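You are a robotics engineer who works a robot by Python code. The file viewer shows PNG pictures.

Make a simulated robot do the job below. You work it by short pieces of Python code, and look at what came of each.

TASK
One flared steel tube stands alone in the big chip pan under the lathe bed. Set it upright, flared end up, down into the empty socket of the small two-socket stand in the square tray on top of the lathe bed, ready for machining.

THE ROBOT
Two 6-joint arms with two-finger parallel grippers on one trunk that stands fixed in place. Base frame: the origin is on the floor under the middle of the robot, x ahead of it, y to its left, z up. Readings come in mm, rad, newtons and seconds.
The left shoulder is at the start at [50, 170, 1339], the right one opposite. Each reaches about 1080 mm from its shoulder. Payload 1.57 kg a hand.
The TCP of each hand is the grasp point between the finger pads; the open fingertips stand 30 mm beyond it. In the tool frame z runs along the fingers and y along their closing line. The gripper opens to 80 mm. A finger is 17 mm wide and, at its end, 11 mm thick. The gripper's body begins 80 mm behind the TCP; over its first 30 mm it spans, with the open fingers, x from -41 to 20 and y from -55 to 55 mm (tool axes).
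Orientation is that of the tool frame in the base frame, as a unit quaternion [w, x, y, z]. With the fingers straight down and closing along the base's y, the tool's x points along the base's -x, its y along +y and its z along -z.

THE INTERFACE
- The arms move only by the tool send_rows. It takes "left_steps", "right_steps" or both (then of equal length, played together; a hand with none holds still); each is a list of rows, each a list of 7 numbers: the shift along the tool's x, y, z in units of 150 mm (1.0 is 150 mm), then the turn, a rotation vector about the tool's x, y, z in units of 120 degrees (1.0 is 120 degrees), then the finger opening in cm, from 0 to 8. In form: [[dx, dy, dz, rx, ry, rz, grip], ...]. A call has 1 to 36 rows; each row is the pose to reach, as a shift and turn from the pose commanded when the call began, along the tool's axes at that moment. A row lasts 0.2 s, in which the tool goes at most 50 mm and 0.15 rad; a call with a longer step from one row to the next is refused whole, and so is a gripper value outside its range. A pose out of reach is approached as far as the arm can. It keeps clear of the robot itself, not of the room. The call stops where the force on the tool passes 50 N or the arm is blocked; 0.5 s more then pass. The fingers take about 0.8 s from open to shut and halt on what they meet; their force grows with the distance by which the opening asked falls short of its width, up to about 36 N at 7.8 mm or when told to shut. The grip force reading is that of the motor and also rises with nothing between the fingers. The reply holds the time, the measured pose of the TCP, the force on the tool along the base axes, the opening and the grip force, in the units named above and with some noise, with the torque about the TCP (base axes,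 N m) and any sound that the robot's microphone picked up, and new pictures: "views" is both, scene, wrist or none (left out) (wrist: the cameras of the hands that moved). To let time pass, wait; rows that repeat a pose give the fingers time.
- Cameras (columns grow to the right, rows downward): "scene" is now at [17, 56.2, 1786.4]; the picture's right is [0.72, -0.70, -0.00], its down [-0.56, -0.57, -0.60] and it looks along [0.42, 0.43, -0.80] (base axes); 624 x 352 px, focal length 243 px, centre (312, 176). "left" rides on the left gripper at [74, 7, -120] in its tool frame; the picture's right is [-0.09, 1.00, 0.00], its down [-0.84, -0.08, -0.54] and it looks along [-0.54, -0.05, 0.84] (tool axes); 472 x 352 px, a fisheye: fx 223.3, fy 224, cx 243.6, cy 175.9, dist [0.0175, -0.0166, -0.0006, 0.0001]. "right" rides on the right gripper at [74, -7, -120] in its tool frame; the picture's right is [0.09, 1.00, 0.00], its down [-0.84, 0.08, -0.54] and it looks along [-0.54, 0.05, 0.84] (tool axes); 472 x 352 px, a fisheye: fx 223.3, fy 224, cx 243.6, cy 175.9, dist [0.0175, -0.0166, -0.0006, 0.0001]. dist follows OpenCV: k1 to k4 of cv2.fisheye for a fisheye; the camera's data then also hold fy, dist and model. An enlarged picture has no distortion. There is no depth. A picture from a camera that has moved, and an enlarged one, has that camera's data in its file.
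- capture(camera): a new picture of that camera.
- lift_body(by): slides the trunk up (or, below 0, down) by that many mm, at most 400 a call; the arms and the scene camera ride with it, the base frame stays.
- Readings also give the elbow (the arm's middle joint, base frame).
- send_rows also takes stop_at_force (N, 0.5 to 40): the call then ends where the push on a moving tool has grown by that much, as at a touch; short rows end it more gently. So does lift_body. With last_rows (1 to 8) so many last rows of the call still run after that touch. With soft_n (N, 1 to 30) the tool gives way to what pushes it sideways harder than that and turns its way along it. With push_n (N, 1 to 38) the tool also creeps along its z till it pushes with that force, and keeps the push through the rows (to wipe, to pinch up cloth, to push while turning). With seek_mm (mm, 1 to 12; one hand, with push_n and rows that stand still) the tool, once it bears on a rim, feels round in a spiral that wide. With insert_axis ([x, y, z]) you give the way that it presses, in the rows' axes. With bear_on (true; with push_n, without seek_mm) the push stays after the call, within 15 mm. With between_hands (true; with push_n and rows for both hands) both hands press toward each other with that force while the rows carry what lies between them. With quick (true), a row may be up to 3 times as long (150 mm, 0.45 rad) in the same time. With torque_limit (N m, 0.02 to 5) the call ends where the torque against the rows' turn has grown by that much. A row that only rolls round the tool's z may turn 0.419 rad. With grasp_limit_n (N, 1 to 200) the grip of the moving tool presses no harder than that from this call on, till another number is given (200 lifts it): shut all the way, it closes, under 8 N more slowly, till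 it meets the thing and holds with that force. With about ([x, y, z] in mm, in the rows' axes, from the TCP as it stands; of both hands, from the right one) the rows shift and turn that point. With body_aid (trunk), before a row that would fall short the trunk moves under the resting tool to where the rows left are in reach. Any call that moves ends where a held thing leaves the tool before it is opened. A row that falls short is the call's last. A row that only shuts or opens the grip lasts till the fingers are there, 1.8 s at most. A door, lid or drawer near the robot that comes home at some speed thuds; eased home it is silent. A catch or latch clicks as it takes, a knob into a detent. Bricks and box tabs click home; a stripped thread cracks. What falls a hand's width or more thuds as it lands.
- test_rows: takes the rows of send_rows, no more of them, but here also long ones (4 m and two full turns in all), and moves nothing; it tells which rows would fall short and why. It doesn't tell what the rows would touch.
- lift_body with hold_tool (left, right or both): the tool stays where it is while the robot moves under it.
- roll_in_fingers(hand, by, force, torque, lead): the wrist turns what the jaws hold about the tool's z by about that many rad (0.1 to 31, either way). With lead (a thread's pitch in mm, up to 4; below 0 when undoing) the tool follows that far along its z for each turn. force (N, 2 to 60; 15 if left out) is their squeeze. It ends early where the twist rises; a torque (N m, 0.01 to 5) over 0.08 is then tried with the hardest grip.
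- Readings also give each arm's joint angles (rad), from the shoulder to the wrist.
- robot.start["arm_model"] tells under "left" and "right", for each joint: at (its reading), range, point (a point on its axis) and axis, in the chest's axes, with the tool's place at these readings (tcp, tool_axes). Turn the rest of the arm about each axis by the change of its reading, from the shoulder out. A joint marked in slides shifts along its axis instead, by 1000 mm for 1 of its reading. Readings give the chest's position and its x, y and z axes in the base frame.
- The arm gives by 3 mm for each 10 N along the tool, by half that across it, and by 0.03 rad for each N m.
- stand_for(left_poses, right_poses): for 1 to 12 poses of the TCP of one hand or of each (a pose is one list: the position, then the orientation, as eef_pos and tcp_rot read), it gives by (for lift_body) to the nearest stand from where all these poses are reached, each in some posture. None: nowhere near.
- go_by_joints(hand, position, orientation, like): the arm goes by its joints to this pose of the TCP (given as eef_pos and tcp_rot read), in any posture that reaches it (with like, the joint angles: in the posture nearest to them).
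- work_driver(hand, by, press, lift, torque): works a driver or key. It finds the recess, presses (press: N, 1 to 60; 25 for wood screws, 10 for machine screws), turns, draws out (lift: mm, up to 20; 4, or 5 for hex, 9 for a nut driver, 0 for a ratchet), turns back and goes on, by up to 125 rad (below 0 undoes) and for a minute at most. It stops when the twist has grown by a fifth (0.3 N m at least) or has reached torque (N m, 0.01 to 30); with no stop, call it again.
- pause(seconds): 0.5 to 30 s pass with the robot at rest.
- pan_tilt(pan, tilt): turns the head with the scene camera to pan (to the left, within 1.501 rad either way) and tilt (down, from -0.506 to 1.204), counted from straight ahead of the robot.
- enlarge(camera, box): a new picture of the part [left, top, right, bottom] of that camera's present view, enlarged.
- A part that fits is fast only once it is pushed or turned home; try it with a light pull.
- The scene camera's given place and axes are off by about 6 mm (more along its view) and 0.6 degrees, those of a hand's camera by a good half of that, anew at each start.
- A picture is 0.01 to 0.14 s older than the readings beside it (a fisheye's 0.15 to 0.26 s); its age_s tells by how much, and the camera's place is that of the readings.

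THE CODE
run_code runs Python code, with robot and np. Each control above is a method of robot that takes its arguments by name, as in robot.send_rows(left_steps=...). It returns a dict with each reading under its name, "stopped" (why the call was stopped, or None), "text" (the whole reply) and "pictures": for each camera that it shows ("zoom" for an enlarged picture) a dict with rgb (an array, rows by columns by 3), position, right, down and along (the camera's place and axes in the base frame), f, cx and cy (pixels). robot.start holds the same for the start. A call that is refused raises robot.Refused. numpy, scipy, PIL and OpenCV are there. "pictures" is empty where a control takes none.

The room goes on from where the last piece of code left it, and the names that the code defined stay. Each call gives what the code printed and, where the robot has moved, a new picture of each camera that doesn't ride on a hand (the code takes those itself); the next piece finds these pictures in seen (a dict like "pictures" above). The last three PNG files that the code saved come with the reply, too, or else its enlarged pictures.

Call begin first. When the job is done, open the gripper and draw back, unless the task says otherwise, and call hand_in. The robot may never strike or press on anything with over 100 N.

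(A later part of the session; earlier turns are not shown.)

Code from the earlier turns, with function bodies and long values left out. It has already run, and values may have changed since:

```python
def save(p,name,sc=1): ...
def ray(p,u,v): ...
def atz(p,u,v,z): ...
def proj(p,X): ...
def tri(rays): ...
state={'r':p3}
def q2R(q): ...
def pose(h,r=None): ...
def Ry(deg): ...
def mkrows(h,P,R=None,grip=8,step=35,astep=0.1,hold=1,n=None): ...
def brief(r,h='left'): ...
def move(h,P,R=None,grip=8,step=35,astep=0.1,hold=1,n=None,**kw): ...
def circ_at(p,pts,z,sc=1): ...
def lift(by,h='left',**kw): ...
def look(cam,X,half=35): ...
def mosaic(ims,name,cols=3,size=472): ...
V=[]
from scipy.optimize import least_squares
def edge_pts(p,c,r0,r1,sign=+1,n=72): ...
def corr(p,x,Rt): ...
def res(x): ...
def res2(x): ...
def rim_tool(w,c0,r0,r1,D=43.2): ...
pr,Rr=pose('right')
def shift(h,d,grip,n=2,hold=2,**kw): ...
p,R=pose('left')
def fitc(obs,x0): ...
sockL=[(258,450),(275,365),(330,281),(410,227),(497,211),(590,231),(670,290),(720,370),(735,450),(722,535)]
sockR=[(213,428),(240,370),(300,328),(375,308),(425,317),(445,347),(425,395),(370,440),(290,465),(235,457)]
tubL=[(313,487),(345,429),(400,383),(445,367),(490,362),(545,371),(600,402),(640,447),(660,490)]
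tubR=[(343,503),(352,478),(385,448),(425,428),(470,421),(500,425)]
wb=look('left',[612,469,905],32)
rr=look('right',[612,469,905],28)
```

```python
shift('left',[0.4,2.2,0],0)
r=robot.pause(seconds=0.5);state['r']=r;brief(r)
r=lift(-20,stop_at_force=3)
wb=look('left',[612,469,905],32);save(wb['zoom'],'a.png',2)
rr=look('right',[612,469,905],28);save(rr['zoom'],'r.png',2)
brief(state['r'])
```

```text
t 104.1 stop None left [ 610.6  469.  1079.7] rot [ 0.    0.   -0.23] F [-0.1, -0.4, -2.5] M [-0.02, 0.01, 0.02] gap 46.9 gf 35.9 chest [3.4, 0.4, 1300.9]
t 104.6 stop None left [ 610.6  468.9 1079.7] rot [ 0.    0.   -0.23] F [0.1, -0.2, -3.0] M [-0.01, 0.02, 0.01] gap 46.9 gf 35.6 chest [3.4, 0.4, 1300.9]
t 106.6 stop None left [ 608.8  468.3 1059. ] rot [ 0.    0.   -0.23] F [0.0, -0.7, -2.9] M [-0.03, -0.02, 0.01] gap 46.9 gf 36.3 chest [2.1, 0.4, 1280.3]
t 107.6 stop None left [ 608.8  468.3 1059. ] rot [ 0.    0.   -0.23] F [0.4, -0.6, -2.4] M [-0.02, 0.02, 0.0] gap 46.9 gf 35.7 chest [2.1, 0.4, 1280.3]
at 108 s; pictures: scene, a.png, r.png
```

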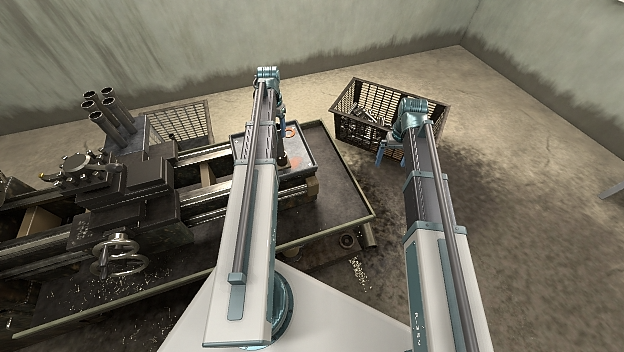

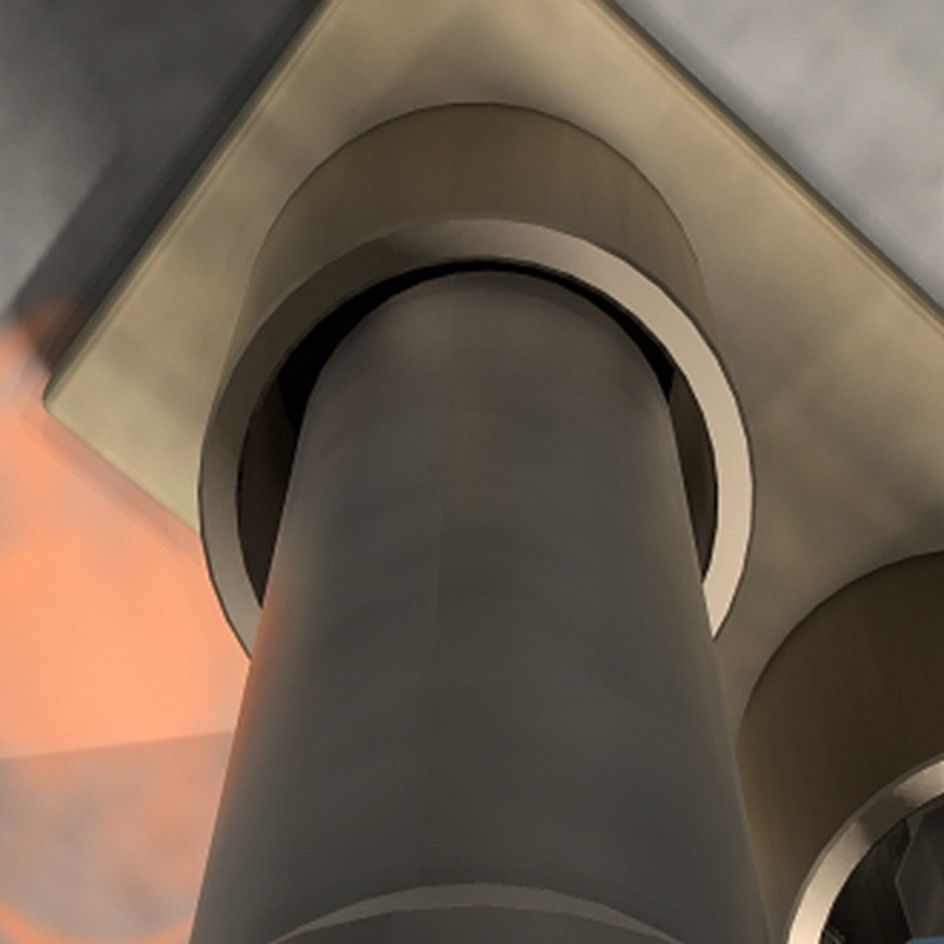

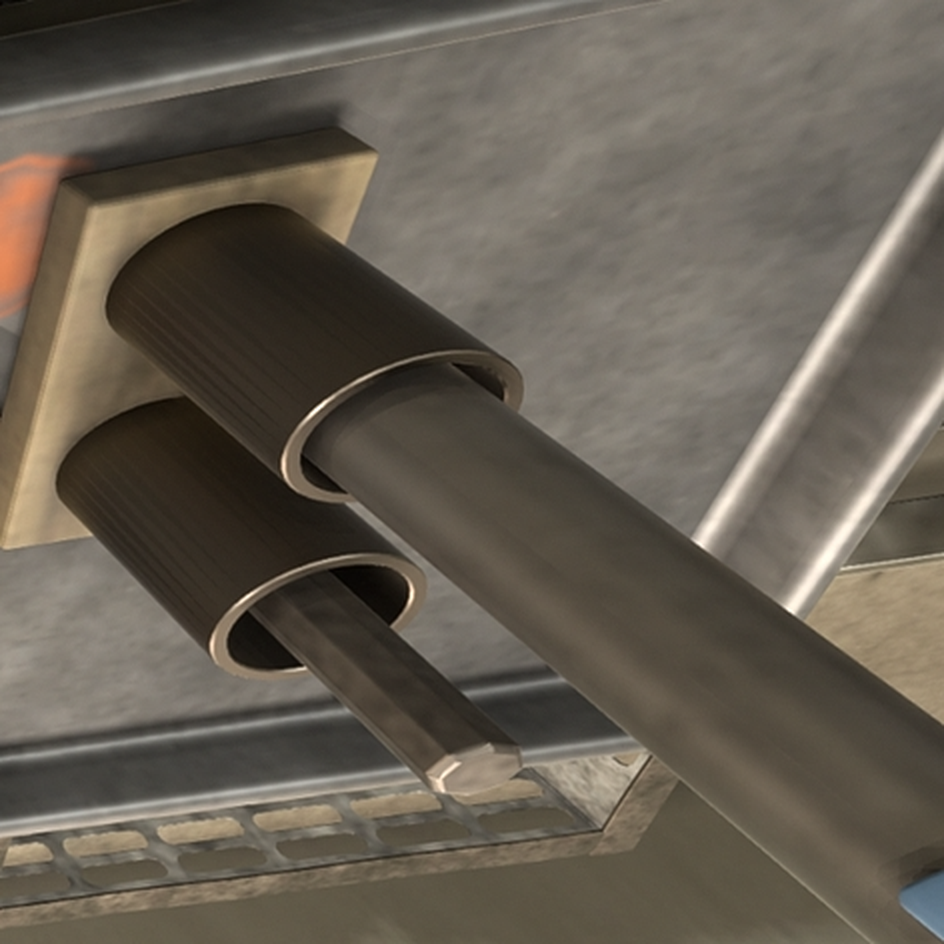

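```python
r=lift(-30,stop_at_force=3)
if r['stopped'] is None:
    r=lift(-25,stop_at_force=3)
print(r['text'])
r=robot.pause(seconds=1);state['r']=r;brief(r)
wb=look('left',[612,469,905],40);save(wb['zoom'],'a.png',2)
rr=look('right',[612,469,935],45);save(rr['zoom'],'r.png',2)
print('plate top',tri([ray(V[0]['zoom'],40,215),ray(V[4]['zoom'],50,176),]))
```

```text
t 110.2 stop None left [ 609.8  468.2 1029.1] rot [ 0.    0.   -0.23] F [0.1, -0.4, -2.5] M [-0.01, -0.01, -0.01] gap 46.9 gf 35.5 chest [2.8, 0.7, 1249.8]
t 112.0 stop the force on the tool changed by as much as was asked; the commanded pose is now the measured one left [ 610.1  468.9 1013.1] rot [ 0.    0.11 -0.23] F [-0.3, -0.9, -3.3] M [0.02, 0.02, -0.02] gap 46.8 gf 35.8 chest [2.4, 0.8, 1236.1]
t: 112.0
left_eef_pos: [610.1, 468.9, 1013.1]
left_tcp_rot: [-0.001, 0.002, 1.0, 0.0]
left_wrist_force: [-0.3, -0.9, -3.3]
left_moment: [0.02, 0.02, -0.02]
left_finger_gap: 46.8
left_grip_force: 35.8
left_joint angles: [0.489, 0.0, 0.108, 0.126, 0.0, -1.571, -0.492]
left_elbow: [519.0, 421.2, 1235.3]
right_eef_pos: [648.3, 21.2, 1014.4]
right_tcp_rot: [0.002, -0.214, 0.977, -0.002]
right_wrist_force: [0.8, -0.5, -0.7]
right_moment: [0.02, 0.0, -0.02]
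right_finger_gap: 80.1
right_grip_force: 0.1
right_joint angles: [-0.309, 0.0, 0.101, 0.124, -0.003, -1.567, -0.124]
right_elbow: [551.2, -8.0, 1238.2]
trunk travel left (down, up): [-741.0, 229.0]
chest position: [2.4, 0.8, 1236.1]
chest axes: [[1.0, 0.0, -0.0016], [0.0, 1.0, -0.0009], [0.0016, 0.0009, 1.0]]
head pan, tilt: [0.452, 0.951]
stopped: the force on the tool changed by as much as was asked; the commanded pose is now the measured one
t 113.0 stop None left [ 609.6  469.  1013.3] rot [ 0.    0.   -0.23] F [-0.1, 0.1, -2.4] M [0.01, -0.01, 0.02] gap 46.9 gf 35.5 chest [2.2, 0.8, 1236.3]
plate top (array([581.57851256, 466.9253563 , 947.41337888]), [26.428449792828886, 26.428449792828918])
at 114 s; pictures: scene, a.png, r.png
```

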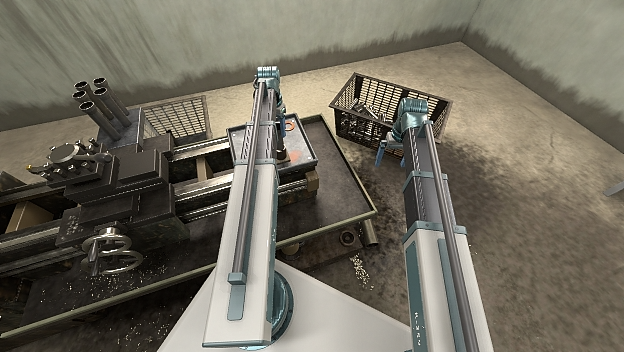

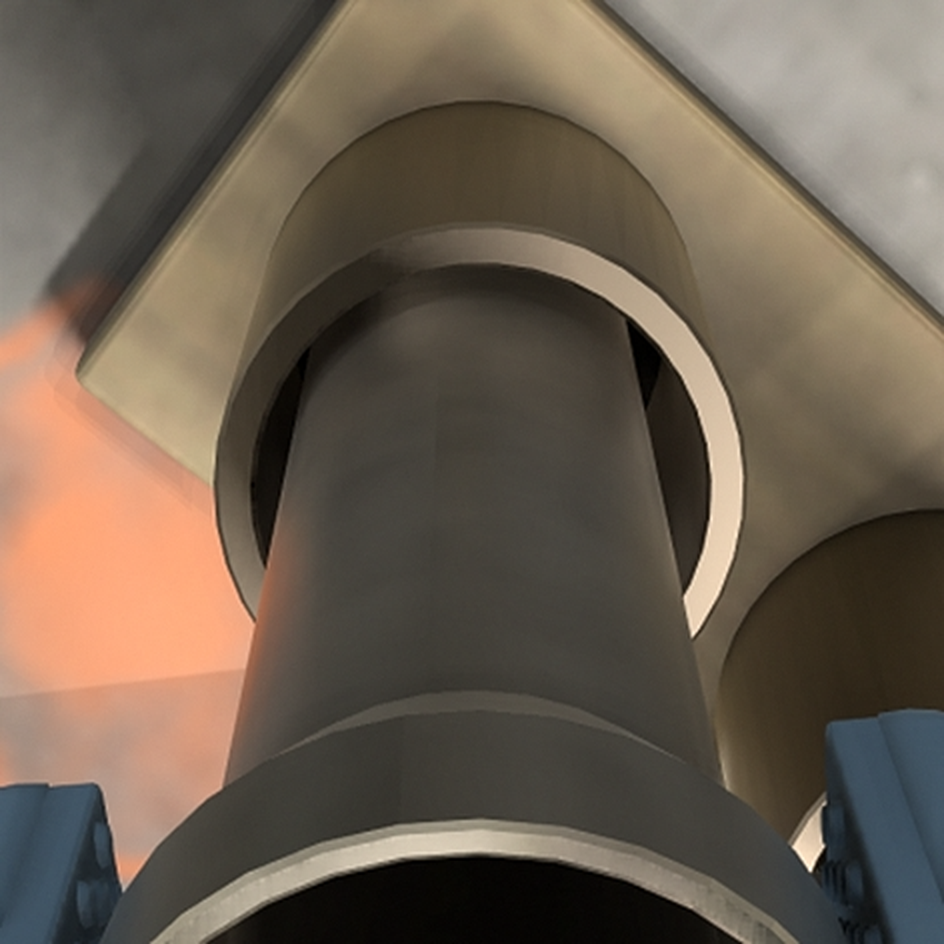

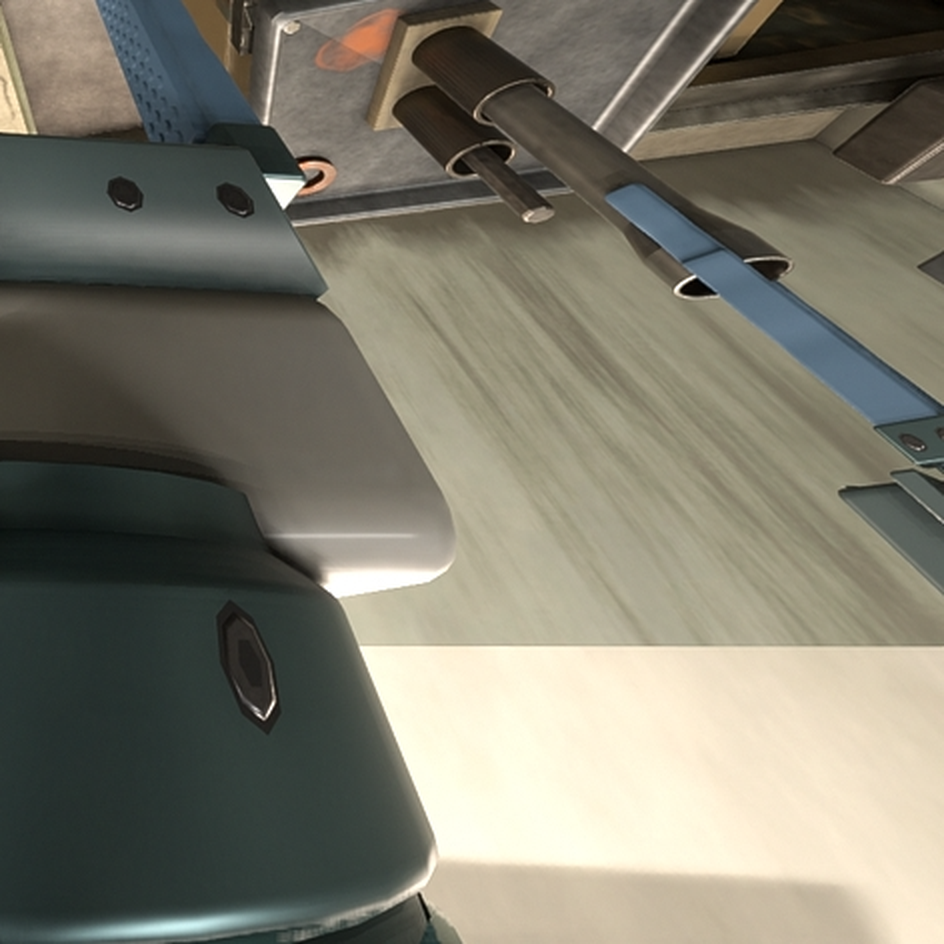

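```python
r=lift(-1,stop_at_force=4)
r=robot.pause(seconds=1.5);state['r']=r;brief(r)
if r['left_wrist_force'][2]<-1.5:
    r=lift(-1,stop_at_force=4)
    r=robot.pause(seconds=1.5);state['r']=r;brief(r)
```

```text
t 114.5 stop None left [ 609.9  469.4 1012.9] rot [ 0.    0.11 -0.23] F [-0.4, -0.1, -2.3] M [-0.01, 0.02, 0.0] gap 46.9 gf 35.6 chest [2.3, 0.8, 1235.8]
t 116.0 stop None left [ 609.8  469.4 1013. ] rot [ 0.    0.   -0.23] F [0.3, 0.3, -2.7] M [0.01, -0.01, 0.02] gap 46.9 gf 35.7 chest [2.2, 0.8, 1235.9]
t 116.7 stop None left [ 611.4  467.7 1012.1] rot [ 0.    0.11 -0.23] F [0.9, 0.1, -3.0] M [-0.01, 0.0, 0.02] gap 46.9 gf 35.8 chest [1.8, 0.6, 1234.3]
t 118.2 stop None left [ 610.3  468.1 1012.5] rot [ 0.    0.   -0.23] F [0.5, -0.4, -2.6] M [0.01, -0.03, -0.02] gap 46.9 gf 35.9 chest [1.7, 0.5, 1233.9]
at 118 s; pictures: scene
```

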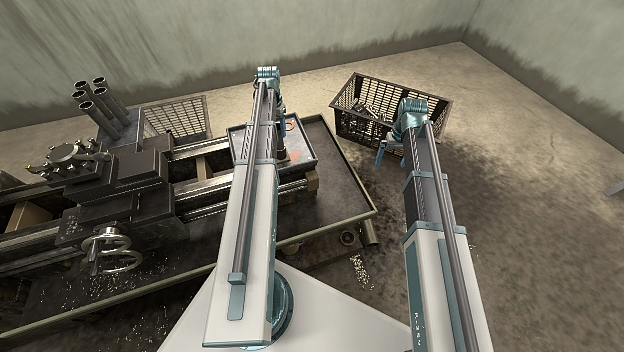

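```python
for i in range(6):
    r=lift(-1.5,stop_at_force=6)
    st=r['stopped']
    r=robot.pause(seconds=1.0);state['r']=r;brief(r)
    if r['left_wrist_force'][2]>-0.8 or st: break
```

```text
t 119.1 stop the force on the tool changed by as much as was asked; the commanded pose is now the measured one left [ 610.5  468.5 1012.8] rot [ 0.    0.11 -0.23] F [-0.4, -0.3, -2.8] M [0.02, -0.04, -0.01] gap 46.9 gf 35.4 chest [1.8, 0.6, 1234.4]
t 120.1 stop None left [ 610.3  468.4 1013. ] rot [ 0.    0.   -0.23] F [-0.6, 0.0, -3.7] M [-0.02, 0.01, 0.0] gap 46.9 gf 35.6 chest [1.7, 0.6, 1234.5]
at 120 s; pictures: scene
```

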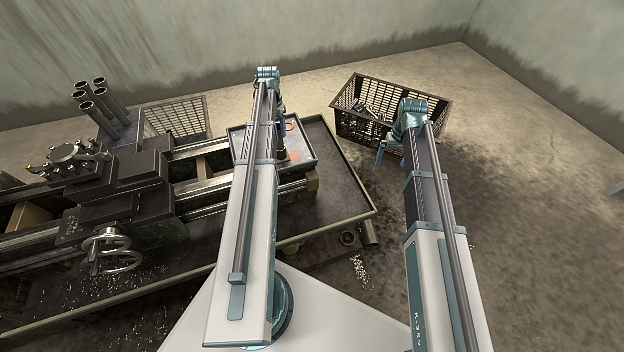

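```python
r=lift(-1.2)
r=robot.pause(seconds=1.0);state['r']=r;brief(r)
rows=[[0,0,0,0,0,0,g] for g in (4.0,4.3,4.6,4.9,5.2,5.6,6.2,7,8,8,8)]
r=robot.send_rows(left_steps=rows);state['r']=r;brief(r);print(r['text'])
wb=look('left',[612,469,980],70);save(wb['zoom'],'a.png',2)
rr=look('right',[612,469,935],45);save(rr['zoom'],'r.png',2)
```

```text
t 120.8 stop None left [ 610.3  467.7 1012.4] rot [ 0.    0.   -0.23] F [0.8, 0.6, 6.8] M [-0.04, -0.01, -0.01] gap 46.9 gf 35.4 chest [0.9, -0.1, 1233.7]
t 121.8 stop None left [ 610.4  467.7 1012.4] rot [ 0.    0.   -0.23] F [-0.3, 0.4, 9.5] M [-0.03, -0.02, -0.01] gap 46.9 gf 35.6 chest [0.8, -0.1, 1233.6]
t 125.1 stop None left [ 610.7  468.6 1011.4] rot [-0.11  0.   -0.23] F [-0.2, -0.4, -0.2] M [0.01, 0.02, 0.0] gap 79.8 gf 0.0 chest [1.2, 0.9, 1232.7]
t: 125.1
left_eef_pos: [610.7, 468.6, 1011.4]
left_tcp_rot: [0.0, 0.002, 1.0, -0.001]
left_wrist_force: [-0.2, -0.4, -0.2]
left_mean force: [-0.02, -0.03, 2.91]
left_moment: [0.01, 0.02, 0.0]
left_finger_gap: 79.8
left_grip_force: 0.0
left_joint angles: [0.49, 0.0, 0.108, 0.126, 0.0, -1.571, -0.494]
left_elbow: [519.0, 420.6, 1234.2]
right_eef_pos: [647.0, 22.0, 1012.6]
right_tcp_rot: [0.002, -0.214, 0.977, -0.002]
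right_wrist_force: [0.8, 0.6, 0.4]
right_mean force: [0.14, -0.12, 0.01]
right_moment: [0.0, -0.01, 0.02]
right_finger_gap: 80.1
right_grip_force: 0.0
right_joint angles: [-0.311, 0.0, 0.101, 0.124, -0.003, -1.566, -0.122]
right_elbow: [550.7, -11.7, 1234.4]
left joints allow a turn about the tool's z of: [2.443, -3.491]
trunk travel left (down, up): [-738.0, 232.0]
chest position: [1.2, 0.9, 1232.7]
chest axes: [[1.0, 0.0, -0.0013], [0.0, 1.0, -0.0007], [0.0013, 0.0007, 1.0]]
head pan, tilt: [0.452, 0.951]
at 126 s; pictures: scene, a.png, r.png
```

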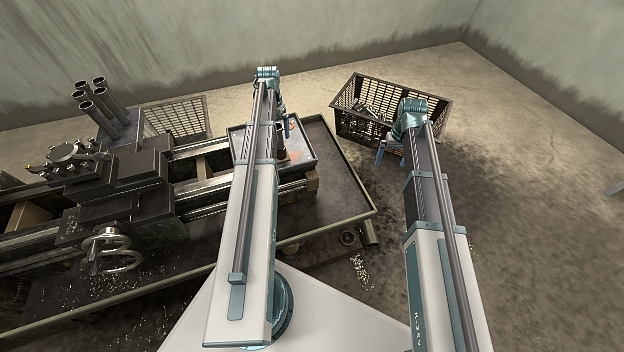

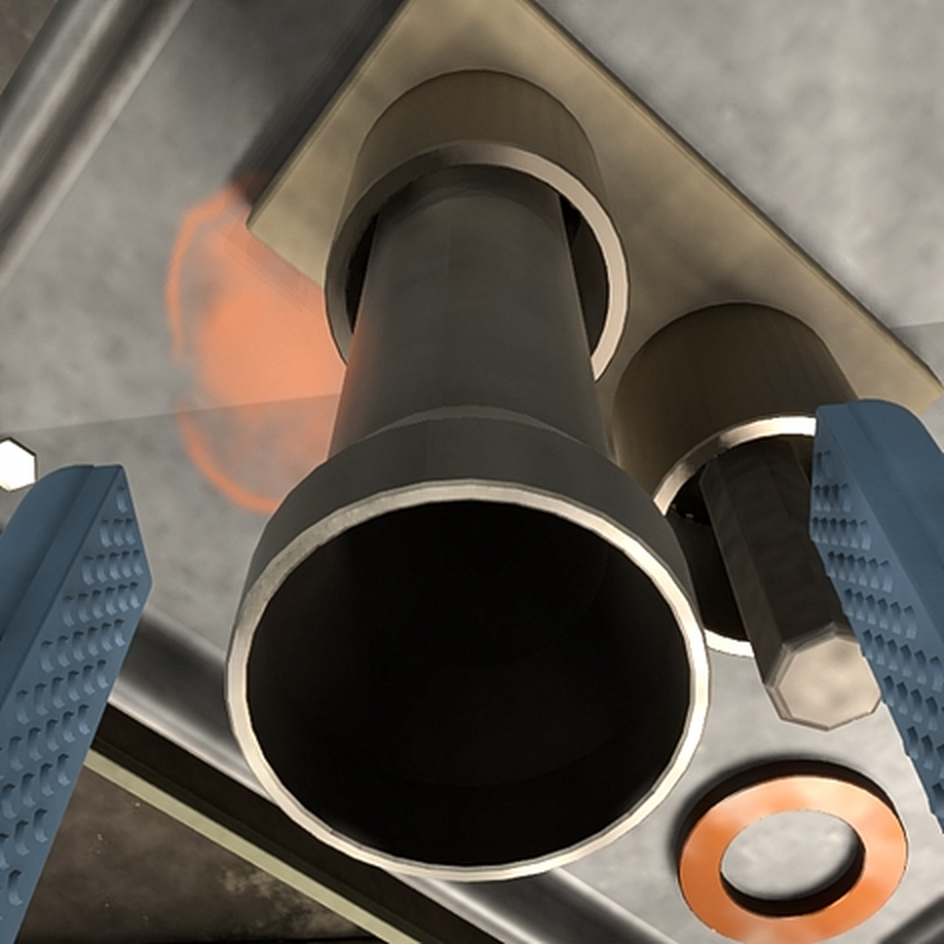

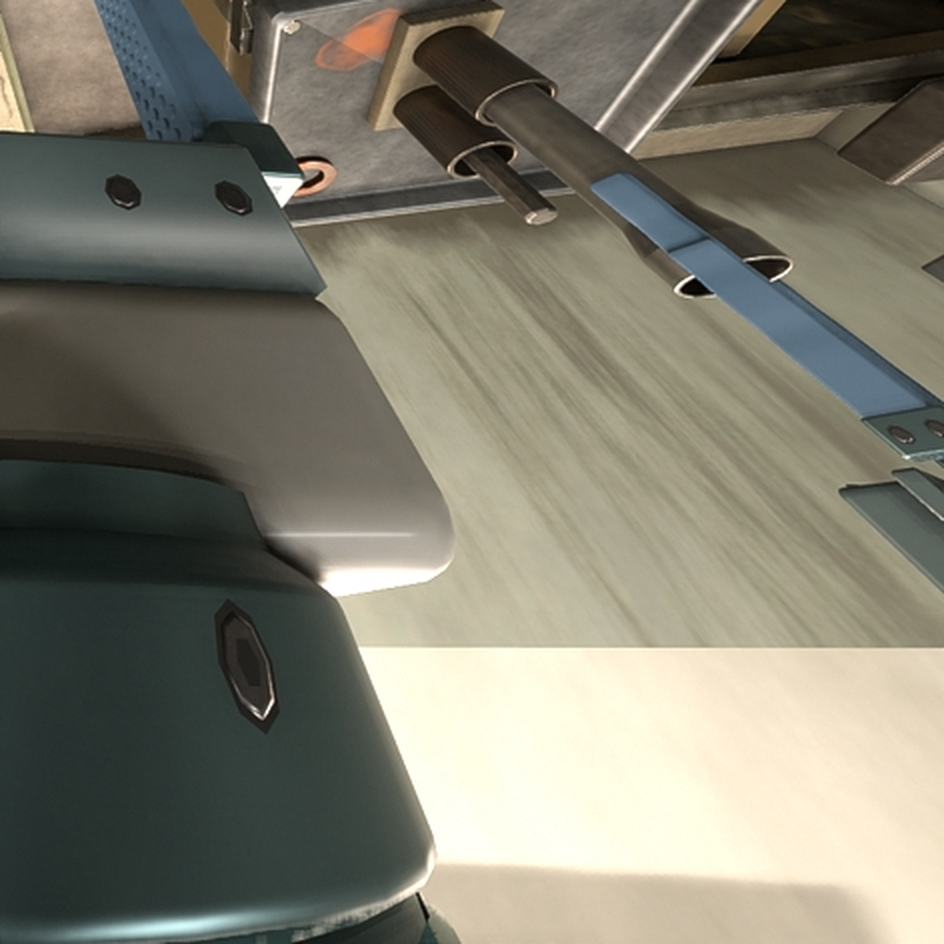

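```python
lift(60,stop_at_force=5);lift(75)
w=look('left',[612,469,1000],45);save(w['zoom'],'a.png',1.5)
e=edge_pts(w['zoom'],proj(w['zoom'],[613,469,1020])[0],70,125)
print([ (z,circ_at(w['zoom'],e,z)[:2]) for z in (1016,1020,1024)])
pr,Rr=pose('right');move('right',[620,-200,pr[2]],Ry(0))
p,R=pose('left');move('left',[660,150,p[2]],Ry(0))
robot.pause(seconds=2)
sc=look('scene',[630,490,920],45);save(sc['zoom'],'s.png',1.5)
w=look('left',[612,469,930],50);save(w['zoom'],'b.png',1.5)
```

```text
t 130.4 stop None left [ 609.5  468.4 1069.9] rot [-0.11  0.   -0.23] F [0.9, 0.3, 0.3] M [0.04, 0.02, 0.04] gap 79.8 gf 0.0 chest [1.9, 0.8, 1293.0]
t 131.8 stop None left [ 610.5  468.6 1144.6] rot [-0.11  0.   -0.23] F [0.2, 0.4, 0.2] M [-0.04, 0.03, 0.02] gap 79.8 gf 0.1 chest [1.8, 0.7, 1367.3]
[(1016, (array([614.4, 467. ]), np.float64(44.4))), (1020, (array([613.2, 467.1]), np.float64(43.7))), (1024, (array([612. , 467.2]), np.float64(43.0)))]
t 134.3 stop None right [ 619.2 -201.5 1146.2] rot [ 0.23 -0.11  0.23] F [-0.2, -0.2, -0.6] M [0.02, -0.02, 0.02] gap 80.1 gf 0.1 chest [1.6, 0.3, 1367.3]
t 136.8 stop None left [ 659.6  149.7 1146.5] rot [ 0.11  0.   -0.23] F [0.1, 0.1, -0.4] M [-0.03, -0.03, 0.01] gap 79.8 gf 0.0 chest [2.6, -0.5, 1368.5]
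at 140 s; pictures: scene, a.png, s.png, b.png
```

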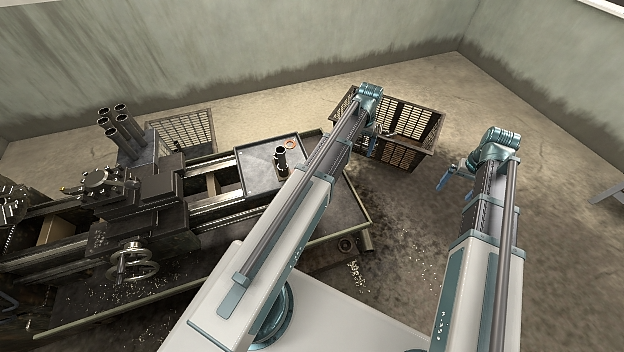

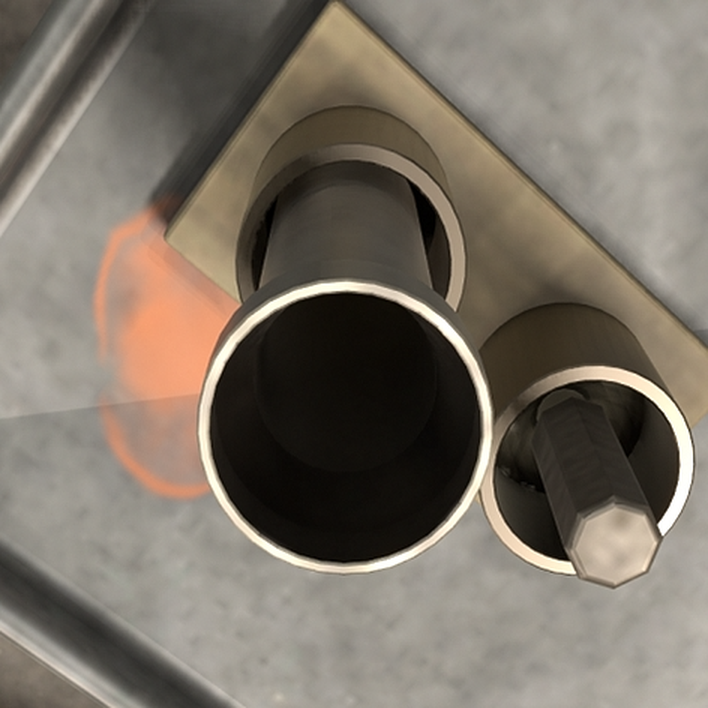

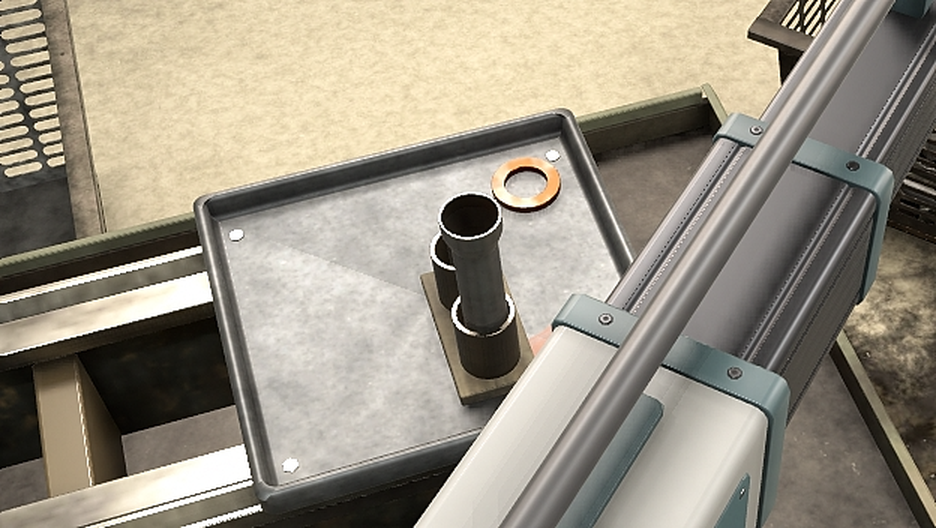

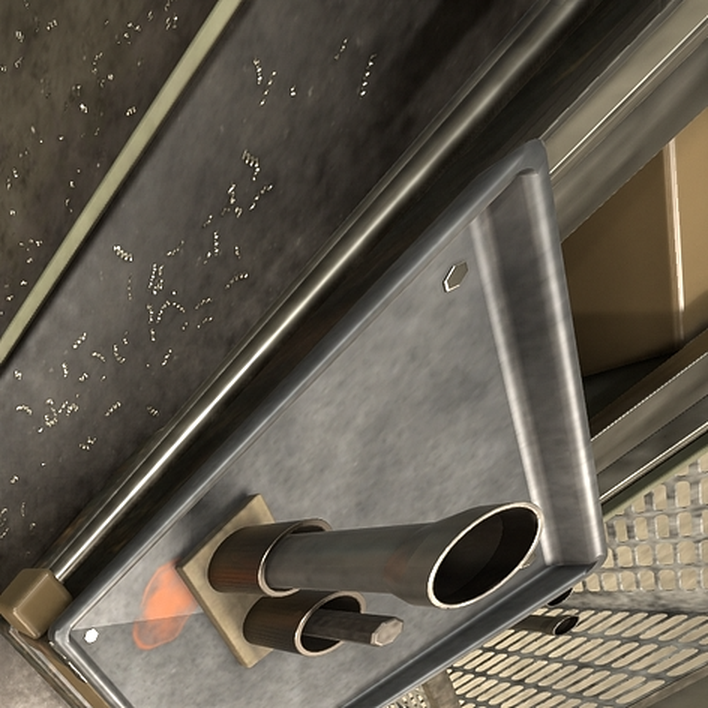

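Request:
hand_in()

```text
Handed in.
```

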